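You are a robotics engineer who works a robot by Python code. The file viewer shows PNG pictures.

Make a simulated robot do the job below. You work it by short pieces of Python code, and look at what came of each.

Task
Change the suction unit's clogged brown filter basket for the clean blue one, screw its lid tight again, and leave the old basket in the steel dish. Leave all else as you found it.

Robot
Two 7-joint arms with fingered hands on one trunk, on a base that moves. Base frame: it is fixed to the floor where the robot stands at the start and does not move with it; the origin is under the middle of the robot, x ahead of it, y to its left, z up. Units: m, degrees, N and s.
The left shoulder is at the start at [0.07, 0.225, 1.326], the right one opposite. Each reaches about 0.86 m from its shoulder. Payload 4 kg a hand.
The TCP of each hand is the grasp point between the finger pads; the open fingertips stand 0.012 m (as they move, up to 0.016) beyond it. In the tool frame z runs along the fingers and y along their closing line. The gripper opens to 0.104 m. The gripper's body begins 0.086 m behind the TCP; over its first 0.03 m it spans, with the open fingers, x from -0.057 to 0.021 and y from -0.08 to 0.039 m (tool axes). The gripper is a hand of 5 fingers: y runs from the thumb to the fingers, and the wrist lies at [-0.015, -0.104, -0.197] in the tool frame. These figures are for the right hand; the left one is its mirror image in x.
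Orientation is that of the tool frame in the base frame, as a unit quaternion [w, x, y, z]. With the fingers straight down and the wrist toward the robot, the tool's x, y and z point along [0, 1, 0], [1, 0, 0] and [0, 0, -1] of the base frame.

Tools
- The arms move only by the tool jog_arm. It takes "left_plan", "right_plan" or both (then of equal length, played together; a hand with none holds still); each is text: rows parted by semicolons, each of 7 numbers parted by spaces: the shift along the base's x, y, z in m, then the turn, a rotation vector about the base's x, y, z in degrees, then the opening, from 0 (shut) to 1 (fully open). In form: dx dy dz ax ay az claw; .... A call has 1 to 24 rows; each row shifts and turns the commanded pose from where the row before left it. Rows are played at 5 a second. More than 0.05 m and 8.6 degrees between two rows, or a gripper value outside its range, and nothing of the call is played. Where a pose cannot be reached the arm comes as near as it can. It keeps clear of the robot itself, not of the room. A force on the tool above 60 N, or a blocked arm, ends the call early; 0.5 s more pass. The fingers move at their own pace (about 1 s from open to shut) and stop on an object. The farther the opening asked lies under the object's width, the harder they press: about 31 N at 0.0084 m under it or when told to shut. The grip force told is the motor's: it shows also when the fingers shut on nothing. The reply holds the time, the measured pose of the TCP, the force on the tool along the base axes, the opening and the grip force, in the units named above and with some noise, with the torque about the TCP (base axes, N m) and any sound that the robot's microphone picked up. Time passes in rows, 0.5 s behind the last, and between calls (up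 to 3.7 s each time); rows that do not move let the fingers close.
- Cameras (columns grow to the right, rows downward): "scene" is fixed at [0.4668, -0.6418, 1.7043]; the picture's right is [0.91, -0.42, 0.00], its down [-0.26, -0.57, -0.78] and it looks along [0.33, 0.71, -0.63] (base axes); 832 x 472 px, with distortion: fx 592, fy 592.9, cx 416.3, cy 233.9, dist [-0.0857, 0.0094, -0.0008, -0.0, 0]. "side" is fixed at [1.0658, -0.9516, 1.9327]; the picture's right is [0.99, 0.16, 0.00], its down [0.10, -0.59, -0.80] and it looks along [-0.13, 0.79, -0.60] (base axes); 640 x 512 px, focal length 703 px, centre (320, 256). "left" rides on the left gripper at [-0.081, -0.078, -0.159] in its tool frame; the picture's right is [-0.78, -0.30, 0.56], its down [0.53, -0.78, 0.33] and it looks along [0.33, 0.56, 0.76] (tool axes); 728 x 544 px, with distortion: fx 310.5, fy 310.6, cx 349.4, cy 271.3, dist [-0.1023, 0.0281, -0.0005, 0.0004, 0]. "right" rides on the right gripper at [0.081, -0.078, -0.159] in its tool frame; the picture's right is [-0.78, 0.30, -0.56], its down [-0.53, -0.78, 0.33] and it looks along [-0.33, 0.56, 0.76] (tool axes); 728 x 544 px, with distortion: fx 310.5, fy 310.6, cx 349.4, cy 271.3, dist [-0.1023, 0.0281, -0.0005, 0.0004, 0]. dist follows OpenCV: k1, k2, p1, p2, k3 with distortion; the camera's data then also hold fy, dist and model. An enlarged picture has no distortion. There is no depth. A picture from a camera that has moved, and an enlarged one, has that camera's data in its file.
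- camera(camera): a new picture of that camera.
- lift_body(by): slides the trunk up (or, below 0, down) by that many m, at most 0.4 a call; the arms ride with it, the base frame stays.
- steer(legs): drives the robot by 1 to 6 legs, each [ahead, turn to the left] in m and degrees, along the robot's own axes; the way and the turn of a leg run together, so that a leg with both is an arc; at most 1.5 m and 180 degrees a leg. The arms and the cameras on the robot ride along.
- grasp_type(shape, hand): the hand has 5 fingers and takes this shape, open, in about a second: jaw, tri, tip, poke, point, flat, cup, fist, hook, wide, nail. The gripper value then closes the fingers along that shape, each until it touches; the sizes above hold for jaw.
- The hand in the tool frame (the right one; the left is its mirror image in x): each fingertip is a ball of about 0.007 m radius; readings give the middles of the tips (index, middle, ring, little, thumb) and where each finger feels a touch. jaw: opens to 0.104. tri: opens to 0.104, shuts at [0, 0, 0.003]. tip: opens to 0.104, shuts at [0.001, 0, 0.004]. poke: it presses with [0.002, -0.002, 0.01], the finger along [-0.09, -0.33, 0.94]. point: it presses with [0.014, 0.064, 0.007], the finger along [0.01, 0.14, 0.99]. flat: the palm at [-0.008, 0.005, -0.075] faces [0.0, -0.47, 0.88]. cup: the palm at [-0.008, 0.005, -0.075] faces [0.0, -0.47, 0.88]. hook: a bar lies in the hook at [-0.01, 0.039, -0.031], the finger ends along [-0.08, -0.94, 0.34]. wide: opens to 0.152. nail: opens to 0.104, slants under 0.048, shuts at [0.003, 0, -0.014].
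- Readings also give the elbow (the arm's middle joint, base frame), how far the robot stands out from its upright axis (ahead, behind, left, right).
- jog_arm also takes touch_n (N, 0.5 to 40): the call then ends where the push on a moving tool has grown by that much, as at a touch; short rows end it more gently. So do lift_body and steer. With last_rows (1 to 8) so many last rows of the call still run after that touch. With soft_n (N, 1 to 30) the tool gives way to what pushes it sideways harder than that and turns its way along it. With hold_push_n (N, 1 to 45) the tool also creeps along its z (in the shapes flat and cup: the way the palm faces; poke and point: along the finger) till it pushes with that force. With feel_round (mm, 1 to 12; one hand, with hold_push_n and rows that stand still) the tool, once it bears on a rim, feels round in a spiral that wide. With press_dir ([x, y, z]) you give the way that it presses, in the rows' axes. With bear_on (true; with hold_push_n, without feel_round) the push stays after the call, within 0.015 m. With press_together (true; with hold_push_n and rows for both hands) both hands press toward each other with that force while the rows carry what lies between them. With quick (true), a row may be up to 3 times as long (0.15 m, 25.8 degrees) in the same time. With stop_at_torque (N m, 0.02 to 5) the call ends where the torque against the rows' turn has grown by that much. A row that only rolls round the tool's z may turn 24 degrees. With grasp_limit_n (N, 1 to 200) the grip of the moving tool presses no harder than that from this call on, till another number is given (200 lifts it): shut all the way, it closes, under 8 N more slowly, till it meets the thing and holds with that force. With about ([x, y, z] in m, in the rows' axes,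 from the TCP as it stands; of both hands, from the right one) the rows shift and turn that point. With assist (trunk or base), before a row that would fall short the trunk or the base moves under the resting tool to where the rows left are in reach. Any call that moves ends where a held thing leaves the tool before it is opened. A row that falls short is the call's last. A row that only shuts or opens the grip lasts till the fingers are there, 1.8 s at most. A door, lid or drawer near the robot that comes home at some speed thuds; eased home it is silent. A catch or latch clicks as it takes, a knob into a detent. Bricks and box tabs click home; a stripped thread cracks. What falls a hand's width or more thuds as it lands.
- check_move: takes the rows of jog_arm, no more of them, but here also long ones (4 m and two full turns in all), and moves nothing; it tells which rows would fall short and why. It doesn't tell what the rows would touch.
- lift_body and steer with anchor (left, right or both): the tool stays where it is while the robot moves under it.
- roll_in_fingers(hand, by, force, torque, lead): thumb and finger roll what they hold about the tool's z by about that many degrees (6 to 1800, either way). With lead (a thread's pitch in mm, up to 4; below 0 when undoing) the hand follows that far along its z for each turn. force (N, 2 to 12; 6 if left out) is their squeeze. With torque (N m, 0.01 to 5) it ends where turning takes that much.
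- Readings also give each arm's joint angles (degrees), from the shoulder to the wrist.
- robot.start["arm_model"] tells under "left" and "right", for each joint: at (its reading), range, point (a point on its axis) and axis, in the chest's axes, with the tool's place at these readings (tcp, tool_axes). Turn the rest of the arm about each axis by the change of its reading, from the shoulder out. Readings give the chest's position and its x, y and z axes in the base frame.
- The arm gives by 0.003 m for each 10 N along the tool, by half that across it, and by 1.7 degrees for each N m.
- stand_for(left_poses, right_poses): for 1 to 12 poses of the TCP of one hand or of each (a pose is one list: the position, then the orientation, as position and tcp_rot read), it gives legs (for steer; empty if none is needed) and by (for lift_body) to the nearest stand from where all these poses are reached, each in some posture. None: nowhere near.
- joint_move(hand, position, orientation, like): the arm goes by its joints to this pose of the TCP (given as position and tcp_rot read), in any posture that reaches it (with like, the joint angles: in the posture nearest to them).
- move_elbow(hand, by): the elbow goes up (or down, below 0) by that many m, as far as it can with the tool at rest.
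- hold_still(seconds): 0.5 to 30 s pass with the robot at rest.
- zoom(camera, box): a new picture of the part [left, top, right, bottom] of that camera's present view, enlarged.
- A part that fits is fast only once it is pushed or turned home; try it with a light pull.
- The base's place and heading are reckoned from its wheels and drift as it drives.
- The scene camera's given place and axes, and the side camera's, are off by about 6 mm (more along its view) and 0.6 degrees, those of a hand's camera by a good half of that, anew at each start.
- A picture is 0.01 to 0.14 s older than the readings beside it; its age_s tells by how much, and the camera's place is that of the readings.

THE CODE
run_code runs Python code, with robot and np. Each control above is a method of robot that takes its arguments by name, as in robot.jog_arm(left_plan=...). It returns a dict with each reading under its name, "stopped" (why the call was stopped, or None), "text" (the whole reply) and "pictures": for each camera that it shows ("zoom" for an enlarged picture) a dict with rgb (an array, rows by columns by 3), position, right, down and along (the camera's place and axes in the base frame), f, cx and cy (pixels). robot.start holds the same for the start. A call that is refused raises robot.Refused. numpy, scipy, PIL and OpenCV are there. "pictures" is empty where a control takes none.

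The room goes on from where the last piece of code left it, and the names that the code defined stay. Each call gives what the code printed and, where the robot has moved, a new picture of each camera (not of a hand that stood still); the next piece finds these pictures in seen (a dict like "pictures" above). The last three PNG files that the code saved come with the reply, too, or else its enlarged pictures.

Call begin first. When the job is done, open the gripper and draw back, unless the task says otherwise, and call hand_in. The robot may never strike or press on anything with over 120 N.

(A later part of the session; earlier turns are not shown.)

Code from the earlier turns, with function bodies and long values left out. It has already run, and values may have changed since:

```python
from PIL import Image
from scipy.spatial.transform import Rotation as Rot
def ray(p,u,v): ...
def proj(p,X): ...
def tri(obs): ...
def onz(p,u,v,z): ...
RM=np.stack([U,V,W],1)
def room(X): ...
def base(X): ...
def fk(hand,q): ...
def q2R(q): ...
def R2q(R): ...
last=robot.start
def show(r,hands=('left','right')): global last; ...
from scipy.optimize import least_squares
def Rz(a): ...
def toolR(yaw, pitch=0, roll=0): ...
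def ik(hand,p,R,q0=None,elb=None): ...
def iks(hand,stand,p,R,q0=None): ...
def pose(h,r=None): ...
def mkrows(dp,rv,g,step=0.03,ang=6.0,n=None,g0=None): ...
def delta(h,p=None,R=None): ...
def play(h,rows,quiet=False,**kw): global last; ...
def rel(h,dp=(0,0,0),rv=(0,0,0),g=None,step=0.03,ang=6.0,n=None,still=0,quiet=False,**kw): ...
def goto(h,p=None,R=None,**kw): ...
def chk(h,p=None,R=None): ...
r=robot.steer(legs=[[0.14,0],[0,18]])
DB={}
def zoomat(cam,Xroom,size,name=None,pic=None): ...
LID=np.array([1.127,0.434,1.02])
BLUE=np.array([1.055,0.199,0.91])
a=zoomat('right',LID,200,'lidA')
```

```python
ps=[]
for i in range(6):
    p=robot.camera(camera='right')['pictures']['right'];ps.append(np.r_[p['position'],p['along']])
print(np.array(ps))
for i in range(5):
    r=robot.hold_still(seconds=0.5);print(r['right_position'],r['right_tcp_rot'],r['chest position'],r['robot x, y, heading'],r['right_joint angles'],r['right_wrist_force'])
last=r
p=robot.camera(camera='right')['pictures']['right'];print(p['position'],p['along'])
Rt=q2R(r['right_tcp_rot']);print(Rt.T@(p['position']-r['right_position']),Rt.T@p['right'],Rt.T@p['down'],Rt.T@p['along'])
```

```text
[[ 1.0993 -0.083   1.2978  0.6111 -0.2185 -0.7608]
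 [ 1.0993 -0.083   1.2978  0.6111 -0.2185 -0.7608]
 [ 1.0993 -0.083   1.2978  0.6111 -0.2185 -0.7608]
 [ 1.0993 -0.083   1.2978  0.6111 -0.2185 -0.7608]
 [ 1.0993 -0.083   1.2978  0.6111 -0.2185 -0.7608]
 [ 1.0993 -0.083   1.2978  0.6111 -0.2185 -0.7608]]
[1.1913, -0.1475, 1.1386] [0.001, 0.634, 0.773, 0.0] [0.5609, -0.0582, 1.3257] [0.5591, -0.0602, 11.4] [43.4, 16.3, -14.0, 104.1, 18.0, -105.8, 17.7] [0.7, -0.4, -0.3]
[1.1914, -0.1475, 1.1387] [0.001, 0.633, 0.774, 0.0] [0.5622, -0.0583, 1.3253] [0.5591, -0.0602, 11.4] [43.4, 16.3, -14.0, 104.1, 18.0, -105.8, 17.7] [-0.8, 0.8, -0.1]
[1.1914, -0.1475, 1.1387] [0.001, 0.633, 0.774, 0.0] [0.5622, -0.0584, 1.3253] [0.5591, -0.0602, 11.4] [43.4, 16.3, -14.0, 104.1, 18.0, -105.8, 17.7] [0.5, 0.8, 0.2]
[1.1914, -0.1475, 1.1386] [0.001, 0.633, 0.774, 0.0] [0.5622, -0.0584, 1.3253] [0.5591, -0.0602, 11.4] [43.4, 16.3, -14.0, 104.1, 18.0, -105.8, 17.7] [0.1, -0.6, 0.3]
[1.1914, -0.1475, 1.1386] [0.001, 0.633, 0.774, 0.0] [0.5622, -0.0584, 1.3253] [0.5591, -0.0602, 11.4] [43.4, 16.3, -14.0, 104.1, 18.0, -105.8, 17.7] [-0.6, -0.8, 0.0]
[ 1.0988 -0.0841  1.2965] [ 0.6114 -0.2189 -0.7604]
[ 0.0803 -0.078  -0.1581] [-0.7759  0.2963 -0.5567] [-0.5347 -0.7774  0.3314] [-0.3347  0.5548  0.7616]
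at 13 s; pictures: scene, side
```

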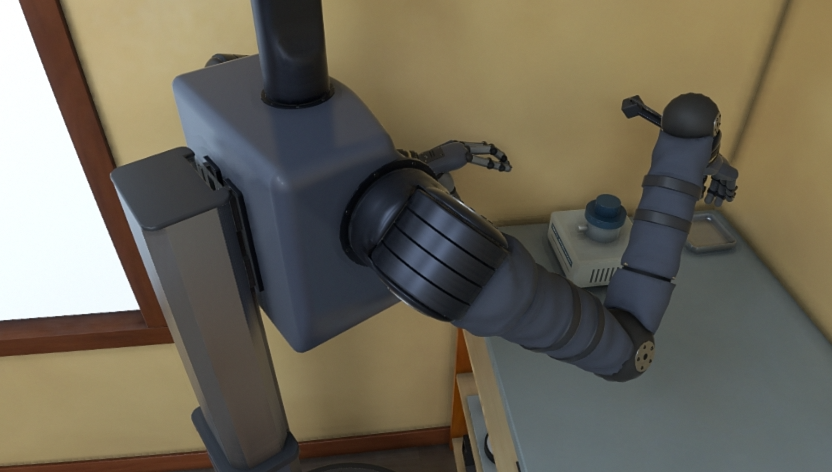

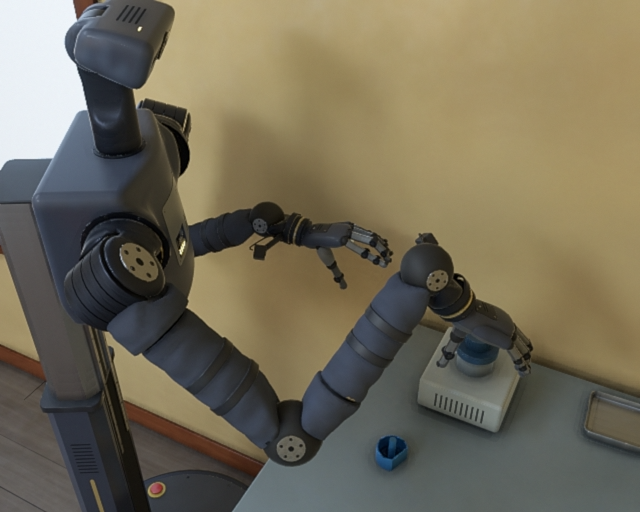

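```python
def settle(s=0.8):
    global last
    last=robot.hold_still(seconds=s);return last
def snap(name,targets,cam='right'):
    settle()
    pic=robot.camera(camera=cam)['pictures'][cam]
    for k,(X,size) in targets.items():
        c=proj(pic,base(X))[0]
        if 15<c[0]<713 and 15<c[1]<529: zoomat(cam,X,size,k+name,pic)
    d=dict(pic);d['last']={k:v for k,v in last.items() if k not in('pictures','text')};DB['full'+name]=d
    p,R=pose(cam);print(name,'cam in tool',R.T@(room(pic['position'])-p))
T={'lid':(LID,200),'blue':(BLUE,130)}
snap('A',T)
goto('right',[1.10,0.24,1.10],toolR(60));snap('B',T)
goto('right',[1.10,0.27,1.10],toolR(95));snap('C',T)
```

```text
A cam in tool [ 0.0803 -0.078  -0.1581]
  >> ["right joints allow a turn about the tool's z of: [40.0, -190.0]"]
t 15.6 stopped None base [0.5591, -0.0602, 11.4] out [0.614, 0.27, 0.355, 0.401] chest z 1.3253
right room [1.1002 0.2393 1.0994] y [ 0.497  0.868 -0.002] z [-0.    -0.002 -1.   ] F [-0.1 -0.3 -1.1] T [0.02 0.02 0.02] w 0.1036 g 0.0
   q [32.6, 19.9, -11.7, 114.3, 37.3, -101.9, -1.1] elbow [ 0.9376 -0.038   1.0747]
B cam in tool [ 0.0815 -0.0779 -0.1591]
  >> ["right joints allow a turn about the tool's z of: [80.0, -150.0]"]
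t 18.0 stopped None base [0.5591, -0.0602, 11.4] out [0.621, 0.27, 0.355, 0.407] chest z 1.3256
right room [1.0997 0.2702 1.0994] y [-0.084  0.996 -0.002] z [ 0.002 -0.002 -1.   ] F [-0.7  0.7  0.5] T [ 0.01 -0.01 -0.01] w 0.1036 g 0.0
   q [41.3, 20.8, -15.9, 98.4, 59.0, -100.6, -30.2] elbow [ 0.9708 -0.0233  1.1075]
C cam in tool [ 0.0812 -0.0775 -0.1587]
at 19 s; pictures: scene, right, side, 042_zoom.png, 046_zoom.png, 047_zoom.png
```

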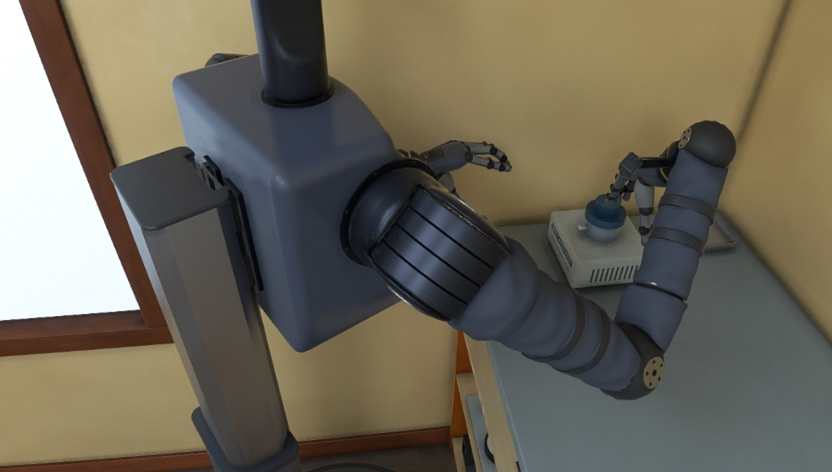

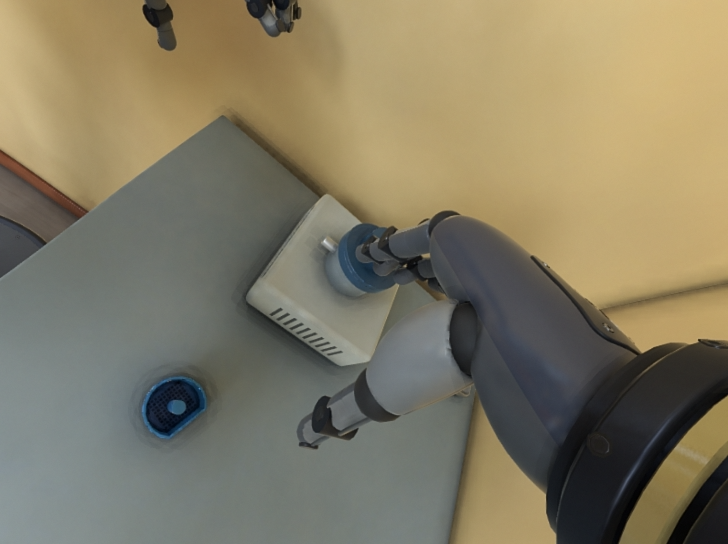

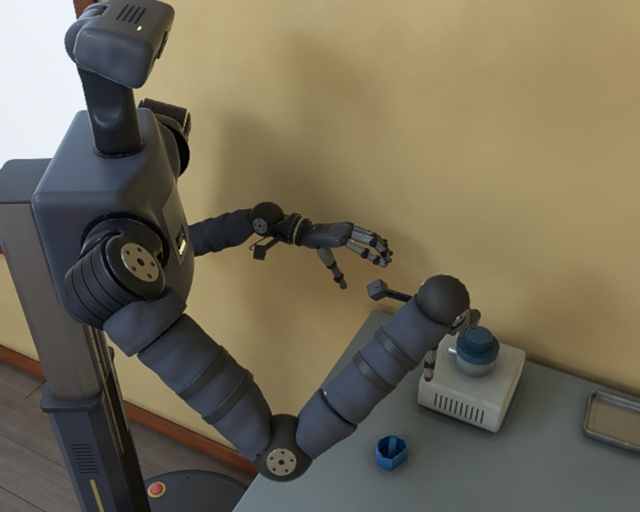

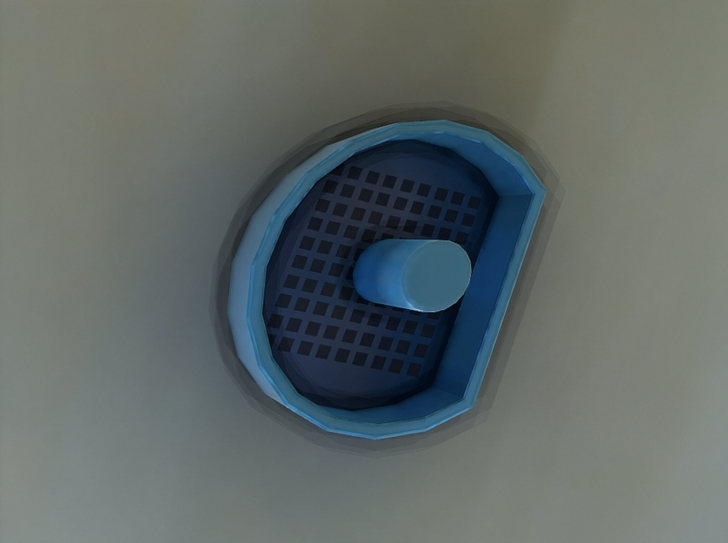

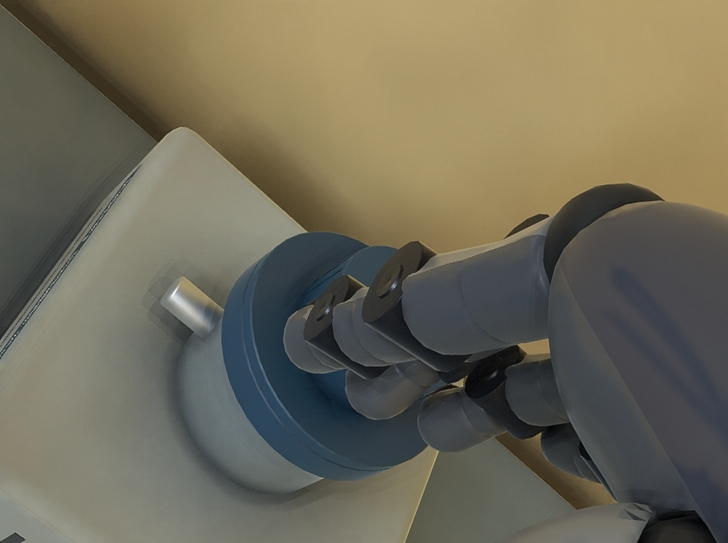

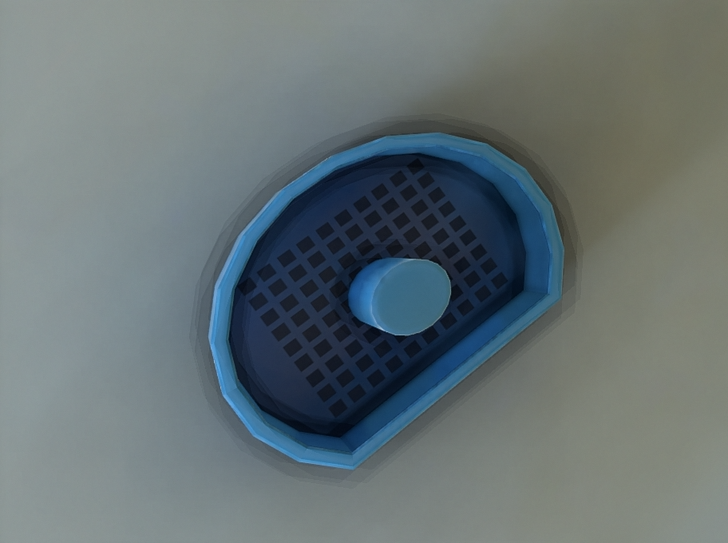

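```python
goto('right',[1.127,0.425,1.09],toolR(95));snap('D',T)
goto('right',[1.127,0.425,1.09],toolR(25));snap('E',T)
for i,k in enumerate(['lidB','lidD','lidE']): Image.fromarray(DB[k]['rgb']).save('v%d.png'%i)
```

```text
>> ["right joints allow a turn about the tool's z of: [130.0, -40.0]"]
t 20.5 stopped None base [0.5591, -0.0602, 11.4] out [0.722, 0.27, 0.354, 0.328] chest z 1.3252
right room [1.1274 0.425  1.09  ] y [-0.084  0.996  0.   ] z [ 0.  0. -1.] F [0.4 0.3 0. ] T [ 0.03 -0.02 -0.06] w 0.1036 g 0.0
   q [58.6, 6.8, -31.3, 66.2, 54.6, -84.6, -32.8] elbow [0.9887 0.0866 1.1687]
D cam in tool [ 0.0826 -0.0789 -0.1571]
  >> ["right joints allow a turn about the tool's z of: [60.0, -110.0]"]
t 24.1 stopped None base [0.5591, -0.0602, 11.4] out [0.724, 0.27, 0.355, 0.308] chest z 1.3266
right room [1.1244 0.4265 1.0898] y [0.907 0.42  0.   ] z [-0.002  0.005 -1.   ] F [-0.5 -0.5  0. ] T [0.04 0.01 0.02] w 0.1036 g 0.0
   q [53.7, 2.6, -40.0, 81.5, 10.5, -94.6, 43.3] elbow [0.9638 0.1002 1.1433]
E cam in tool [ 0.0796 -0.0772 -0.1572]
at 25 s; pictures: scene, right, side, v0.png, v1.png, v2.png
```

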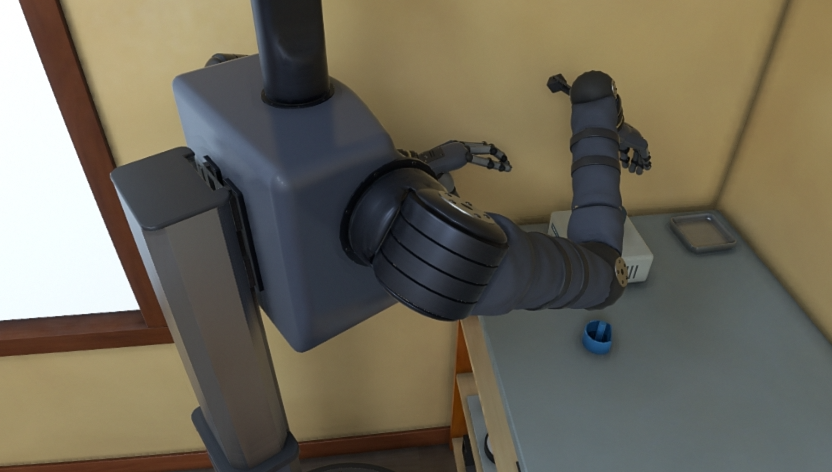

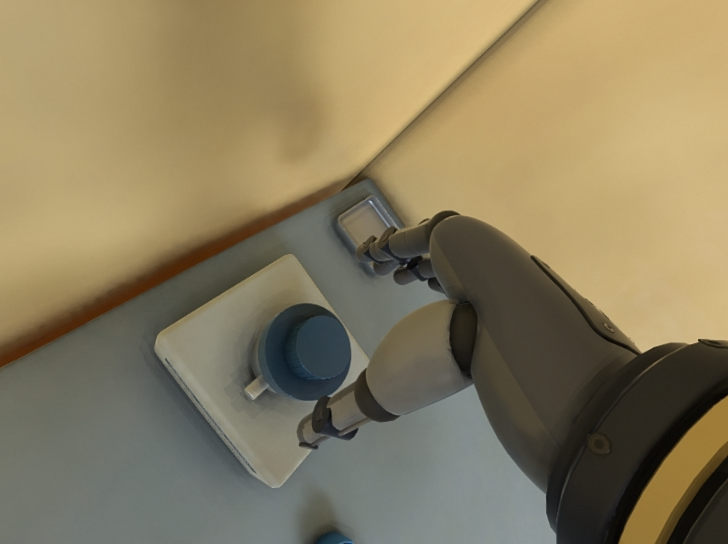

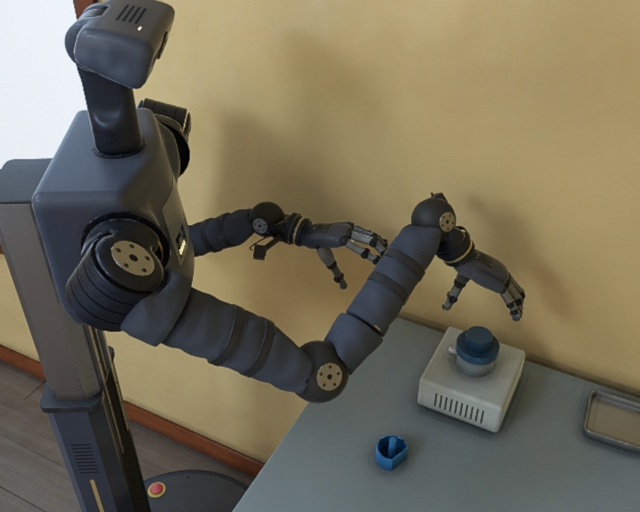

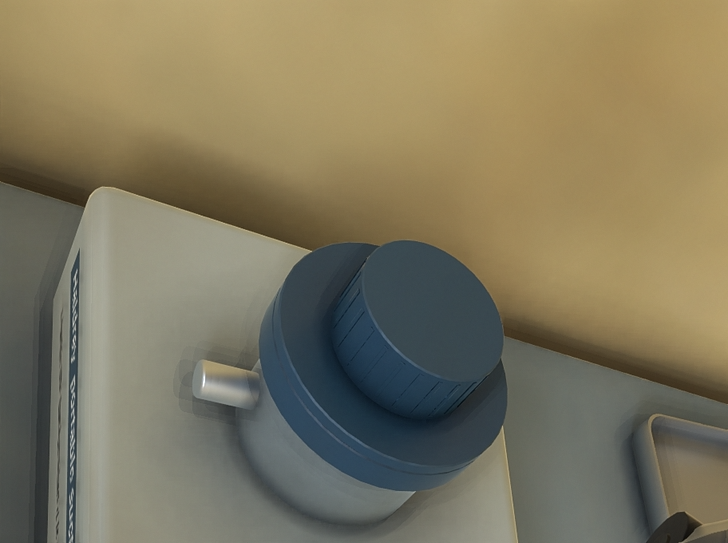

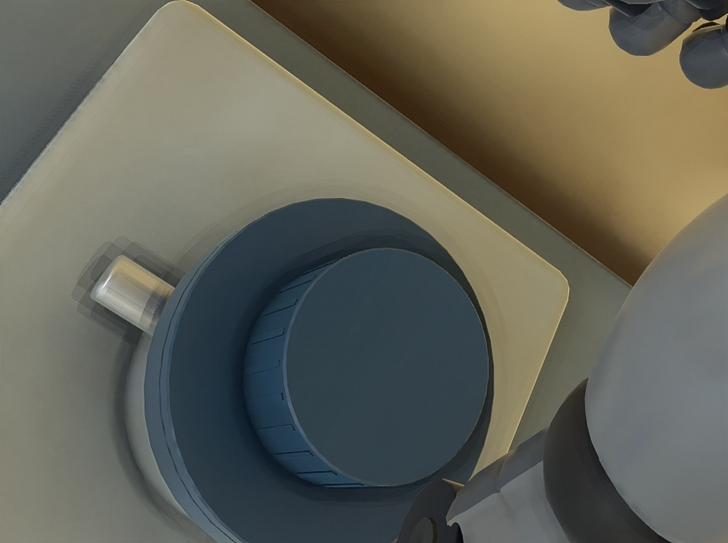

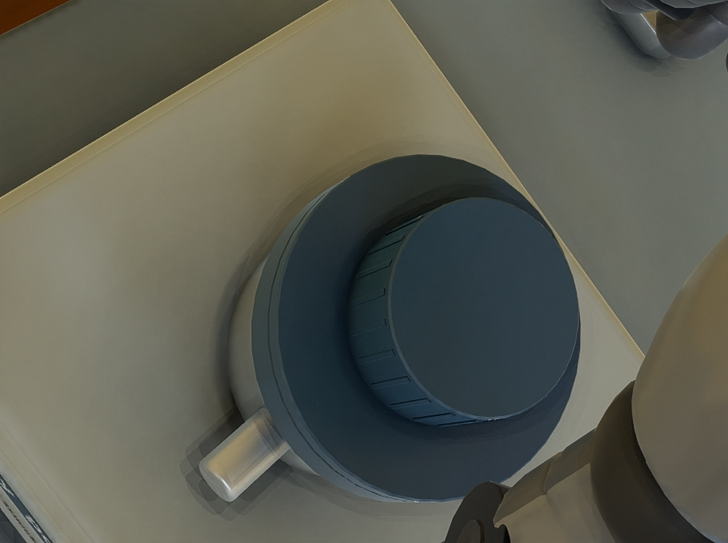

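```python
def camR(p): return RM.T@np.stack([p['right'],p['down'],p['along']],1)
def campose(p,cal=None,off=None):
    R=camR(p);c=room(p['position'])
    if cal is not None:
        c=c+R@cal[:3];R=R@Rot.from_rotvec(cal[3:]).as_matrix()
    if off is not None:
        c=c+off[:3];R=Rot.from_rotvec(off[3:]).as_matrix()@R
    return c,R
def pj(p,X,cal=None,off=None):
    c,R=campose(p,cal,off);Y=(np.atleast_2d(X)-c)@R
    return np.stack([p['cx']+p['f']*Y[:,0]/Y[:,2],p['cy']+p['f']*Y[:,1]/Y[:,2]],1)
def bp(p,uv,z,cal=None,off=None):
    c,R=campose(p,cal,off);uv=np.atleast_2d(uv).astype(float)
    d=np.c_[(uv[:,0]-p['cx'])/p['f'],(uv[:,1]-p['cy'])/p['f'],np.ones(len(uv))]@R.T
    return c+d*((z-c[2])/d[:,2])[:,None]
OBS=[('knob','lidA',450,297),('knob','lidB',433,311),('knob','lidD',387,367),('knob','lidE',485,308),
('stem','blueA',419,279),('stem','blueB',438,276),('stem','blueC',412,297),
('c1','blueA',510,107),('c1','blueB',545,192),('c1','blueC',562,298),
('c2','blueA',533,318),('c2','blueB',473,407),('c2','blueC',353,468),
('noz','lidA',235,466),('noz','lidB',199,380),('noz','lidC',171,291),('noz','lidD',105,277),('noz','lidE',216,480)]
def BA(OBS,verbose=True):
    names=sorted({o[0] for o in OBS});views=sorted({o[1][-1] for o in OBS})
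    X0=[room(tri([(DB[o[1]],o[2],o[3]) for o in OBS if o[0]==n])[0]) for n in names]
    def un(x): return x[:6],x[6:6+3*len(names)].reshape(-1,3),x[6+3*len(names):].reshape(-1,6)
    def f(x):
        cal,X,off=un(x);res=[]
        for n,k,u,v in OBS:
            res+=list((pj(DB[k],X[names.index(n)],cal,off[views.index(k[-1])])[0]-[u,v])/(3 if n=='noz' else 2))
        return np.r_[res,cal[:3]/0.002,cal[3:]/0.004,(off[:,:3]/0.0008).ravel(),(off[:,3:]/0.0015).ravel()]
    s=least_squares(f,np.r_[np.zeros(6),np.ravel(X0),np.zeros(6*len(views))],x_scale=1e-3)
    cal,X,off=un(s.x);sd=np.sqrt(np.diag(np.linalg.inv(s.jac.T@s.jac)))
    if verbose:
        print('cal',cal,'sd',sd[:6],'cost',s.cost)
        for i,n in enumerate(names): print(n,X[i],'raw',X0[i],'sd',sd[6+3*i:9+3*i])
        for i,v in enumerate(views): print(v,off[i])
        print(s.fun[:2*len(OBS)].round(1))
    return cal,dict(zip(names,X)),dict(zip(views,off))
CAL,PT,OFF=BA(OBS)
for v in 'ABCDE':
    L=DB['full'+v]['last'];ca=np.array(L['chest axes']).T
    pf,Rf,_=fk('right',L['right_joint angles']);pf=room(np.array(L['chest position'])+ca@pf)
    pr,Rr=pose('right',L);pc=room(DB['full'+v]['position'])-Rr@[0.081,-0.078,-0.159]
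    print(v,pr,pf-pr,pc-pr)
Image.fromarray(DB['lidA']['rgb']).save('v0.png');Image.fromarray(DB['blueA']['rgb']).save('v1.png')
```

```text
cal [ 0.002  -0.0006  0.0017 -0.0015 -0.0008 -0.0044] sd [0.0015 0.0013 0.0017 0.0033 0.0033 0.0032] cost 7.268569356184159
c1 [1.0876 0.2075 0.9174] raw [1.0871 0.2075 0.9082] sd [0.001  0.001  0.0041]
c2 [1.0731 0.1712 0.9197] raw [1.072  0.1703 0.9104] sd [0.001  0.0011 0.0043]
knob [1.1353 0.4125 1.0403] raw [1.1339 0.4129 1.0392] sd [0.0009 0.001  0.0025]
noz [1.0858 0.4131 0.9797] raw [1.0842 0.4139 0.9783] sd [0.001  0.0011 0.0028]
stem [1.0621 0.1963 0.9405] raw [1.0609 0.196  0.9319] sd [0.001  0.001  0.0039]
A [-0.0005 -0.0001 -0.0007  0.0002  0.001  -0.0005]
B [ 0.0001  0.      0.0001 -0.0003 -0.0005  0.0007]
C [-0.0002 -0.0005  0.     -0.0006  0.0003 -0.0001]
D [ 0.0001  0.0009  0.0002  0.0005 -0.0003  0.0003]
E [ 0.0006 -0.0002  0.0004 -0.0002 -0.0006 -0.    ]
[ 0.6  0.7 -0.7 -0.2  0.1 -1.   0.7 -0.1  0.  -0.  -0.1  0.2  0.1 -0.1
 -0.5 -0.2  0.6 -0.4 -0.5  0.4 -0.2 -0.1  0.1  0.2  0.1 -0.  -0.4  0.1
 -0.1  0.   0.2 -0.3  0.3  1.  -0.3 -0.1]
A [1.1758 0.2423 1.1386] [ 0.0001  0.0001 -0.0005] [ 0.0004 -0.0006 -0.0009]
B [1.1004 0.2392 1.0993] [0.0001 0.0004 0.0001] [-0.0004  0.0003  0.0001]
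C [1.1003 0.2703 1.1005] [ 0.0007  0.0007 -0.0006] [-0.0002  0.0005 -0.0003]
D [1.1271 0.4252 1.0897] [-0.0011 -0.0012  0.0007] [-0.0015 -0.0011 -0.0019]
E [1.1245 0.4261 1.0898] [ 0.0001 -0.0021 -0.0002] [ 0.0013 -0.001  -0.0018]
at 25 s; pictures: v0.png, v1.png
```

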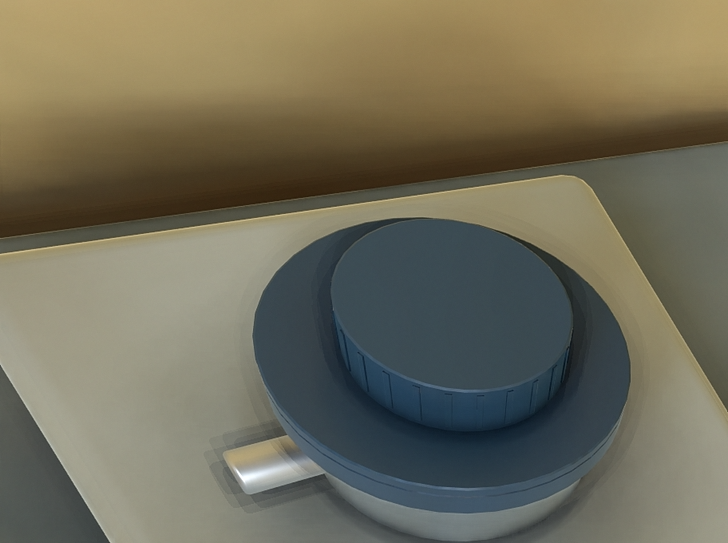

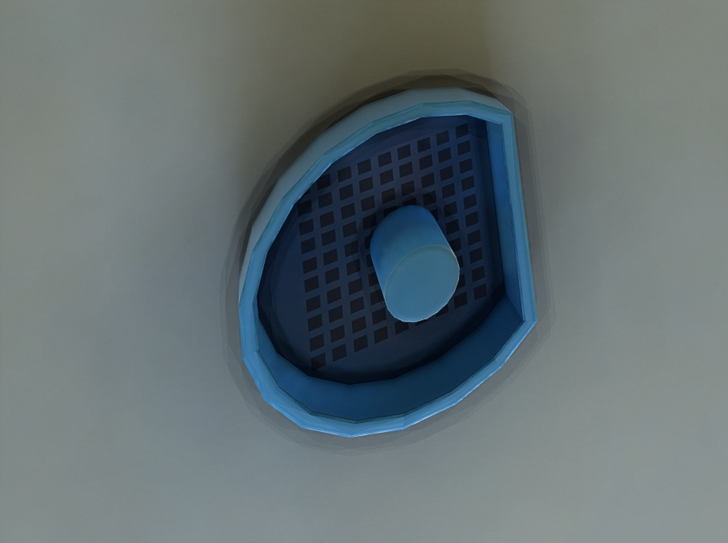

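```python
OBS=[(n,k,u+(2 if k=='lidA' else 3 if k=='blueA' else 0),v+(7 if k=='lidA' else 4 if k=='blueA' else 0)) for n,k,u,v in OBS]
CAL,PT,OFF=BA(OBS)
def fitc(Pp):
    A=np.c_[2*Pp[:,0],2*Pp[:,1],np.ones(len(Pp))];s=np.linalg.lstsq(A,(Pp[:,:2]**2).sum(1),rcond=None)[0]
    r=np.sqrt(s[2]+s[0]**2+s[1]**2);return np.array([s[0],s[1],r,np.std(np.linalg.norm(Pp[:,:2]-s[:2],axis=1))])
zk=PT['knob'][2]
print('knob',fitc(bp(DB['lidD'],[(285,365),(390,248),(489,370),(385,486)],zk,CAL,OFF['D'])),fitc(bp(DB['lidE'],[(390,305),(475,197),(580,305),(490,418)],zk,CAL,OFF['E'])))
for z in (1.012,1.016,1.02,1.024):
    print(z,'lid',fitc(bp(DB['lidE'],[(279,320),(330,190),(420,154),(500,178),(578,340),(540,450),(400,494),(320,440)],z,CAL,OFF['E'])),fitc(bp(DB['lidA'],[(253,340),(300,250),(600,285),(631,370),(580,460),(470,488),(330,445)],z,CAL,OFF['A'])))
zs=PT['stem'][2];zr=(PT['c1'][2]+PT['c2'][2])/2
print('stem',fitc(bp(DB['blueC'],[(372,305),(415,259),(451,290),(402,336)],zs,CAL,OFF['C'])))
print('rim',fitc(bp(DB['blueC'],[(562,298),(353,468),(251,434),(210,340),(250,240),(330,165),(437,133),(530,175),(562,248)],zr,CAL,OFF['C'])))
d=PT['c1']-PT['c2'];print('flat',np.linalg.norm(d),np.degrees(np.arctan2(d[1],d[0])))
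L=DB['lidL']
for n,uv in [('knobtop',(323,114)),('noz',(438,341))]:
    o,dd=ray(L,*uv);o=room(o);dd=room(dd);print(n,o+dd*((PT['knob' if n=='knobtop' else 'noz'][0]-o[0])/dd[0]))
```

```text
cal [ 0.0016 -0.0008  0.0015 -0.002  -0.0018 -0.003 ] sd [0.0015 0.0013 0.0017 0.0033 0.0033 0.0032] cost 6.610433764798409
c1 [1.0873 0.2072 0.9147] raw [1.0867 0.2073 0.9107] sd [0.001  0.001  0.0042]
c2 [1.0726 0.1706 0.917 ] raw [1.0718 0.1703 0.9127] sd [0.001  0.0011 0.0043]
knob [1.135  0.4124 1.0394] raw [1.134  0.4126 1.0386] sd [0.0009 0.001  0.0025]
noz [1.0853 0.4131 0.9787] raw [1.0841 0.4135 0.978 ] sd [0.001  0.0011 0.0028]
stem [1.0616 0.1959 0.938 ] raw [1.0607 0.1959 0.934 ] sd [0.001 0.001 0.004]
A [-0.0004  0.0003 -0.0004  0.0007  0.0008 -0.0005]
B [ 0.0001 -0.0002 -0.0001 -0.0006 -0.0003  0.0006]
C [-0.0003 -0.0005 -0.     -0.0006  0.0003 -0.0001]
D [ 0.0001  0.0009  0.0002  0.0006 -0.0003  0.0003]
E [ 0.0005 -0.0004  0.0004 -0.0004 -0.0005 -0.0001]
[ 0.6  0.5 -0.7 -0.   0.1 -1.   0.7 -0.   0.1  0.  -0.1  0.2  0.1 -0.1
 -0.6 -0.2  0.6 -0.4 -0.5  0.4 -0.2 -0.1  0.1  0.3  0.1 -0.  -0.4 -0.2
 -0.2  0.2  0.1 -0.3  0.4  0.9 -0.3 -0. ]
knob [1.1358 0.4135 0.0236 0.0001] [1.1364 0.4125 0.0237 0.    ]
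1.012 lid [1.1385 0.4119 0.0399 0.0004] [1.1385 0.4154 0.0406 0.0005]
1.016 lid [1.1366 0.4128 0.0393 0.0004] [1.1375 0.4134 0.04   0.0005]
1.02 lid [1.1346 0.4137 0.0386 0.0004] [1.1365 0.4114 0.0394 0.0005]
1.024 lid [1.1327 0.4145 0.0379 0.0003] [1.1356 0.4094 0.0388 0.0005]
stem [1.0616 0.1958 0.0059 0.0001]
rim [1.0621 0.1957 0.0276 0.0004]
flat 0.03946288768975663 68.06590877930994
knobtop [1.135  0.4157 1.0359]
noz [1.0853 0.4169 0.9757]
at 25 s; pictures: none, as the robot has not moved
```

```python
KN=np.array([1.1355,0.4127,1.039])
r=robot.grasp_type(shape='tri',hand='right');last=r
print(r['right_fingertips'])
def tcp_for(c,yaw,z,ox=-0.0025,oy=0.0):
    R=toolR(yaw);p=np.array([c[0],c[1],z])-R[:,0]*ox-R[:,1]*oy;return p,R
p,R=tcp_for(KN,20,1.065)
goto('right',p,R,g=0.68,still=3);settle();print(last['right_fingertips']);show(last,('right',))
a=zoomat('left',KN-[0,0,0.02],160,'L0');b=zoomat('right',KN,260);c=zoomat('side',KN-[0,0,0.05],200,'S0')
```

```text
[[0.0091, 0.0583, 0.003], [-0.0094, 0.0587, 0.0041], [-0.0253, -0.007, -0.0518], [-0.0374, -0.0089, -0.0566], [-0.0003, -0.0591, 0.0023]]
  >> ["right joints allow a turn about the tool's z of: [70.0, -120.0]"]
t 27.1 stopped None base [0.5591, -0.0602, 11.4] out [0.723, 0.27, 0.355, 0.308] chest z 1.3266
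right room [1.1374 0.4138 1.0653] y [0.94  0.342 0.001] z [ 0.005 -0.009 -1.   ] F [-0.4  0.5 -0.2] T [-0.    0.01  0.02] w 0.0703 g 0.0
   q [51.9, 3.1, -40.6, 79.8, 7.2, -93.7, 46.6] elbow [0.9612 0.095  1.1334]
[[0.0085, 0.0426, 0.0035], [-0.0092, 0.0421, 0.0043], [-0.0251, -0.0066, -0.0548], [-0.0362, -0.0086, -0.0622], [0.0003, -0.0429, 0.0038]]
t 27.9 stopped None base [0.5591, -0.0602, 11.4] out [0.723, 0.27, 0.355, 0.308] chest z 1.3266
right room [1.1372 0.4139 1.0654] y [0.94  0.342 0.001] z [ 0.005 -0.009 -1.   ] F [-0.2  0.8 -1.2] T [ 0.01 -0.01  0.  ] w 0.0704 g 0.0
   q [51.9, 3.1, -40.6, 79.8, 7.2, -93.7, 46.6] elbow [0.958  0.0938 1.1344]
at 28 s; pictures: scene, right, side, 062_zoom.png, 064_zoom.png, 066_zoom.png
```

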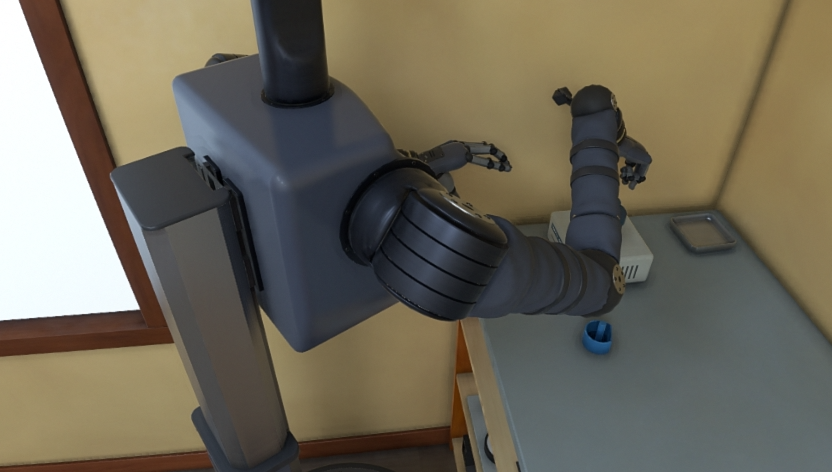

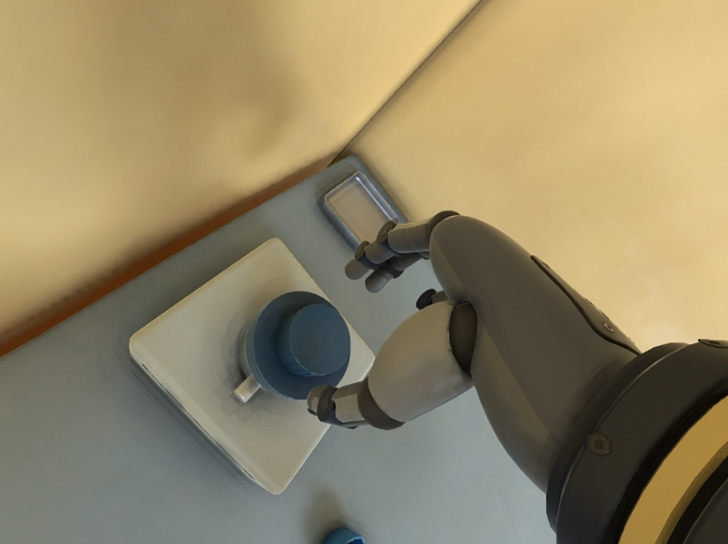

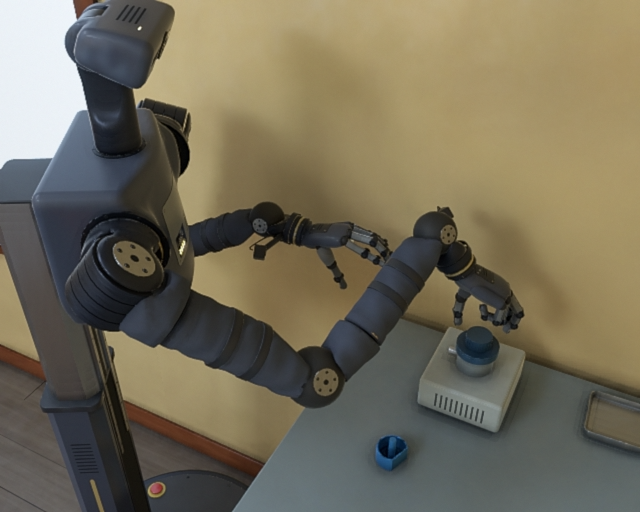

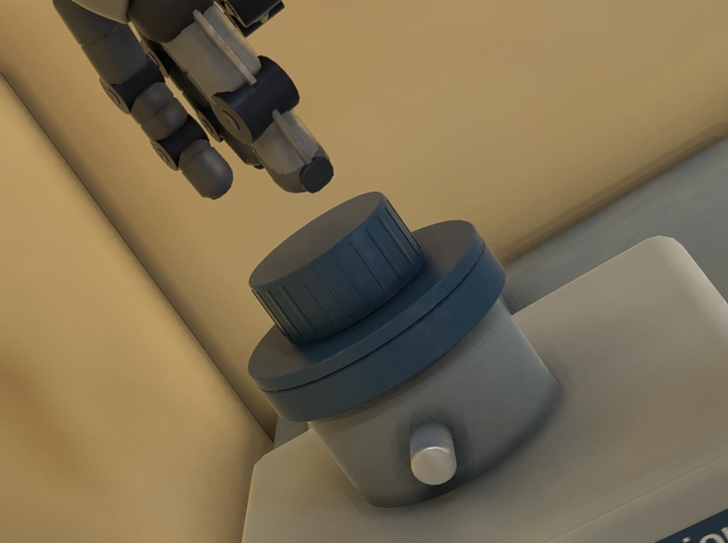

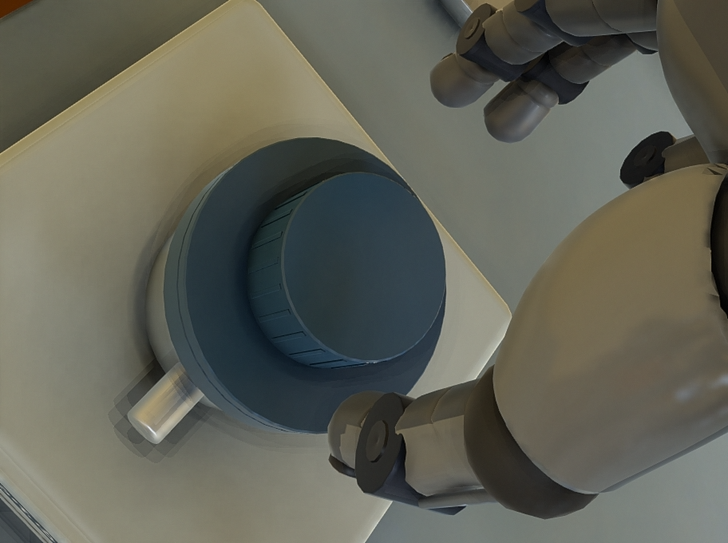

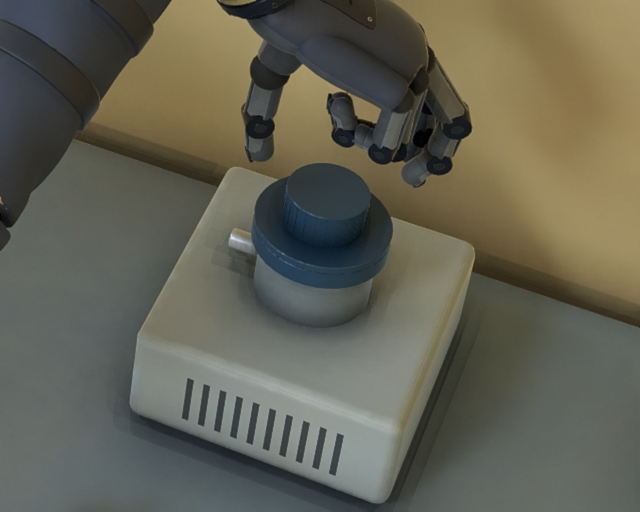

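```python
p,R=tcp_for(KN,20,1.045,ox=0)
goto('right',p,R,still=1)
r=rel('right',[0,0,-0.025],step=0.003,touch_n=3)
print(r['text'])
a=zoomat('left',KN-[0,0,0.02],160)
```

```text
>> ["right joints allow a turn about the tool's z of: [70.0, -120.0]"]
t 28.5 stopped None base [0.5591, -0.0602, 11.4] out [0.72, 0.27, 0.355, 0.309] chest z 1.3269
right room [1.1349 0.4123 1.0439] y [ 0.939  0.345 -0.003] z [-0.004  0.002 -1.   ] F [-0.  -0.2  0.7] T [-0.01 -0.   -0.02] w 0.0704 g 0.2
   q [50.1, 4.1, -41.8, 79.8, 7.6, -91.3, 48.1] elbow [0.9549 0.0893 1.1256]
  >> ["right joints allow a turn about the tool's z of: [70.0, -110.0]"]
t 30.8 stopped None base [0.5591, -0.0602, 11.4] out [0.72, 0.27, 0.355, 0.309] chest z 1.3268
right room [1.1352 0.412  1.0201] y [ 0.939  0.345 -0.001] z [-0.002  0.001 -1.   ] F [-0.5  0.3  1.8] T [ 0.03 -0.09  0.01] w 0.0702 g 0.0
   q [48.1, 4.2, -42.5, 78.4, 6.4, -88.3, 48.8] elbow [0.9499 0.0847 1.1162]
clock: 30.8
left_position: [0.9822, 0.1289, 1.0707]
left_tcp_rot: [0.302, 0.725, 0.571, 0.239]
left_wrist_force: [-0.2, -0.1, 0.3]
left_wrist_torque: [-0.03, -0.01, -0.01]
left_gripper_width: 0.1036
left_grip_force: 0.0
left_shape: jaw
left_fingertips: [[-0.0063, 0.058, 0.003], [0.0112, 0.0594, 0.0038], [0.0278, 0.0601, 0.0], [0.0431, 0.0572, -0.0187], [-0.0005, -0.0583, 0.0016]]
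left_joint angles: [-17.9, 12.6, -10.9, 137.2, 20.3, -35.0, -9.9]
left_elbow: [0.4937, 0.227, 1.0147]
right_position: [1.2074, 0.0263, 1.0201]
right_tcp_rot: [-0.001, 0.698, 0.716, 0.0]
right_wrist_force: [-0.4, 0.5, 1.8]
right_wrist_torque: [0.0, -0.1, 0.01]
right_gripper_width: 0.0702
right_grip_force: 0.0
right_shape: tri
right_fingertips: [[0.0085, 0.0426, 0.0035], [-0.0092, 0.0421, 0.0043], [-0.0251, -0.0066, -0.0548], [-0.0362, -0.0086, -0.0622], [0.0003, -0.0429, 0.0038]]
right_touch: [[0.0085, 0.041, 0.0101], [-0.0091, 0.041, 0.0098], -, -, -]
right_joint angles: [48.1, 4.2, -42.5, 78.4, 6.4, -88.3, 48.8]
right_elbow: [0.9269, -0.2243, 1.1162]
right joints allow a turn about the tool's z of: [70.0, -110.0]
trunk travel left (down, up): [-0.821, 0.119]
robot x, y, heading: [0.5591, -0.0602, 11.4]
stands out: [0.72, 0.27, 0.355, 0.309]
chest position: [0.5608, -0.0586, 1.3268]
chest axes: [[0.9804, 0.1972, 0.0002], [-0.1972, 0.9804, 0.0], [-0.0002, 0.0, 1.0]]
at 31 s; pictures: scene, right, side, 071_zoom.png
```

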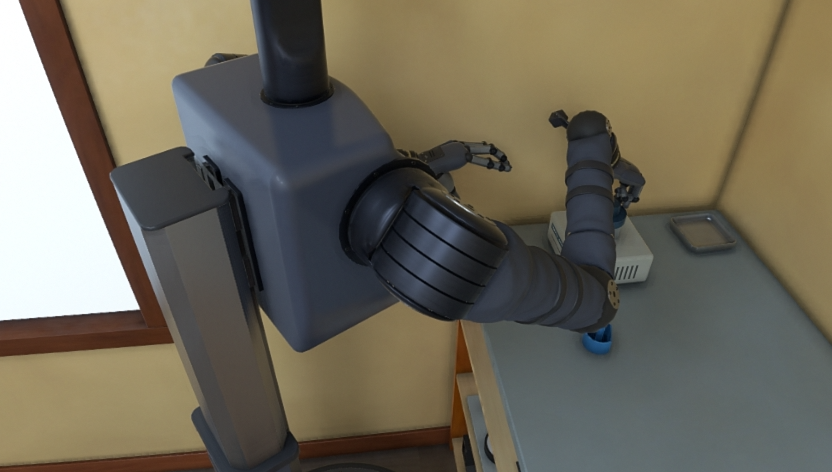

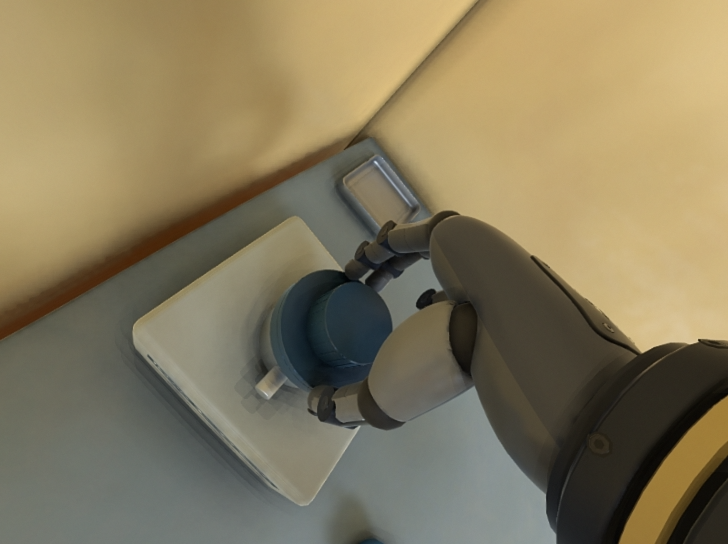

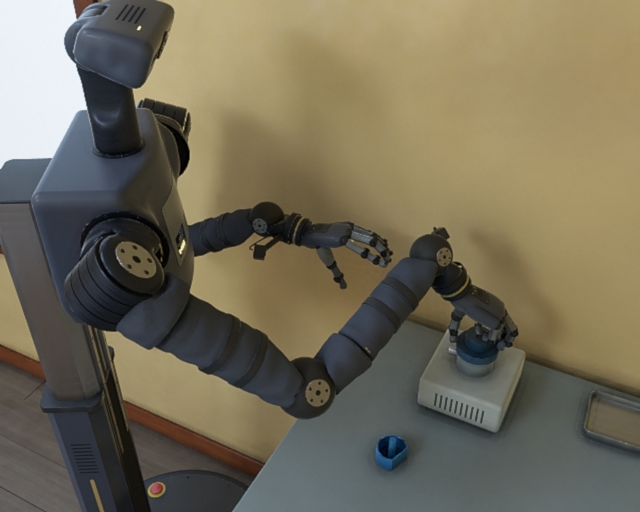

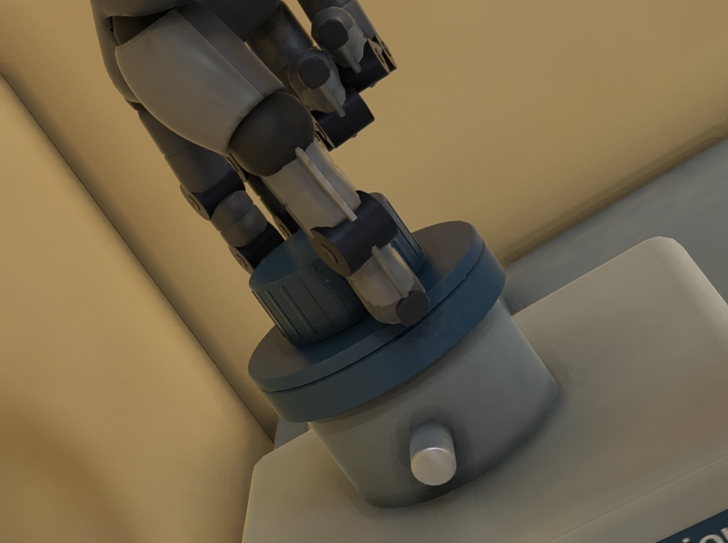

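```python
rel('right',[0.001,0.0005,0.0035],still=1,quiet=True)
snap('F',{'lid':(KN,260)})
def tips(h='right'):
    print('tips',last[h+'_fingertips'],'touch',last.get(h+'_touch'))
r=rel('right',g=0.0,still=6,grasp_limit_n=8);tips()
settle();show(last,('right',));tips()
a=zoomat('left',KN-[0,0,0.02],160);b=zoomat('right',KN,260)
```

```text
>> ["right joints allow a turn about the tool's z of: [70.0, -110.0]"]
F cam in tool [ 0.0819 -0.0771 -0.1597]
  >> ["right joints allow a turn about the tool's z of: [70.0, -110.0]"]
t 35.1 stopped None base [0.5591, -0.0602, 11.4] out [0.714, 0.27, 0.355, 0.309] chest z 1.326
right room [1.1365 0.4137 1.0216] y [ 0.939  0.345 -0.003] z [-0.004  0.002 -1.   ] F [ 1.2  0.4 -0.1] T [ 0.03  0.01 -0.02] w 0.0414 g 8.3
   q [48.5, 4.0, -42.3, 78.1, 6.6, -88.4, 48.6] elbow [0.9516 0.0847 1.1172]
tips [[0.0092, 0.0275, 0.0042], [-0.0087, 0.0263, 0.0041], [-0.0249, -0.006, -0.0645], [-0.0353, -0.0066, -0.0699], [-0.0005, -0.0298, 0.0029]] touch [[0.0079, 0.0234, 0.0043], [-0.0068, 0.0231, 0.0034], None, None, [0.0001, -0.0253, 0.0036]]
t 35.9 stopped None base [0.5591, -0.0602, 11.4] out [0.714, 0.27, 0.355, 0.309] chest z 1.326
right room [1.1366 0.4135 1.0216] y [ 0.94   0.341 -0.004] z [-0.004 -0.003 -1.   ] F [ 1.6 -0.8 -1.4] T [ 0.03 -0.05 -0.07] w 0.041 g 7.8
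   q [48.6, 4.0, -42.3, 78.1, 6.6, -88.5, 48.6] elbow [0.9516 0.0847 1.1172]
tips [[0.0092, 0.0275, 0.0042], [-0.0087, 0.0263, 0.0041], [-0.0246, -0.0044, -0.065], [-0.0373, -0.0058, -0.0714], [-0.0005, -0.0298, 0.0029]] touch [[0.0085, 0.0225, 0.0038], [-0.0077, 0.0225, 0.0045], None, None, [-0.0004, -0.0237, 0.0025]]
at 36 s; pictures: scene, right, side, 076_zoom.png, 080_zoom.png, 082_zoom.png
```

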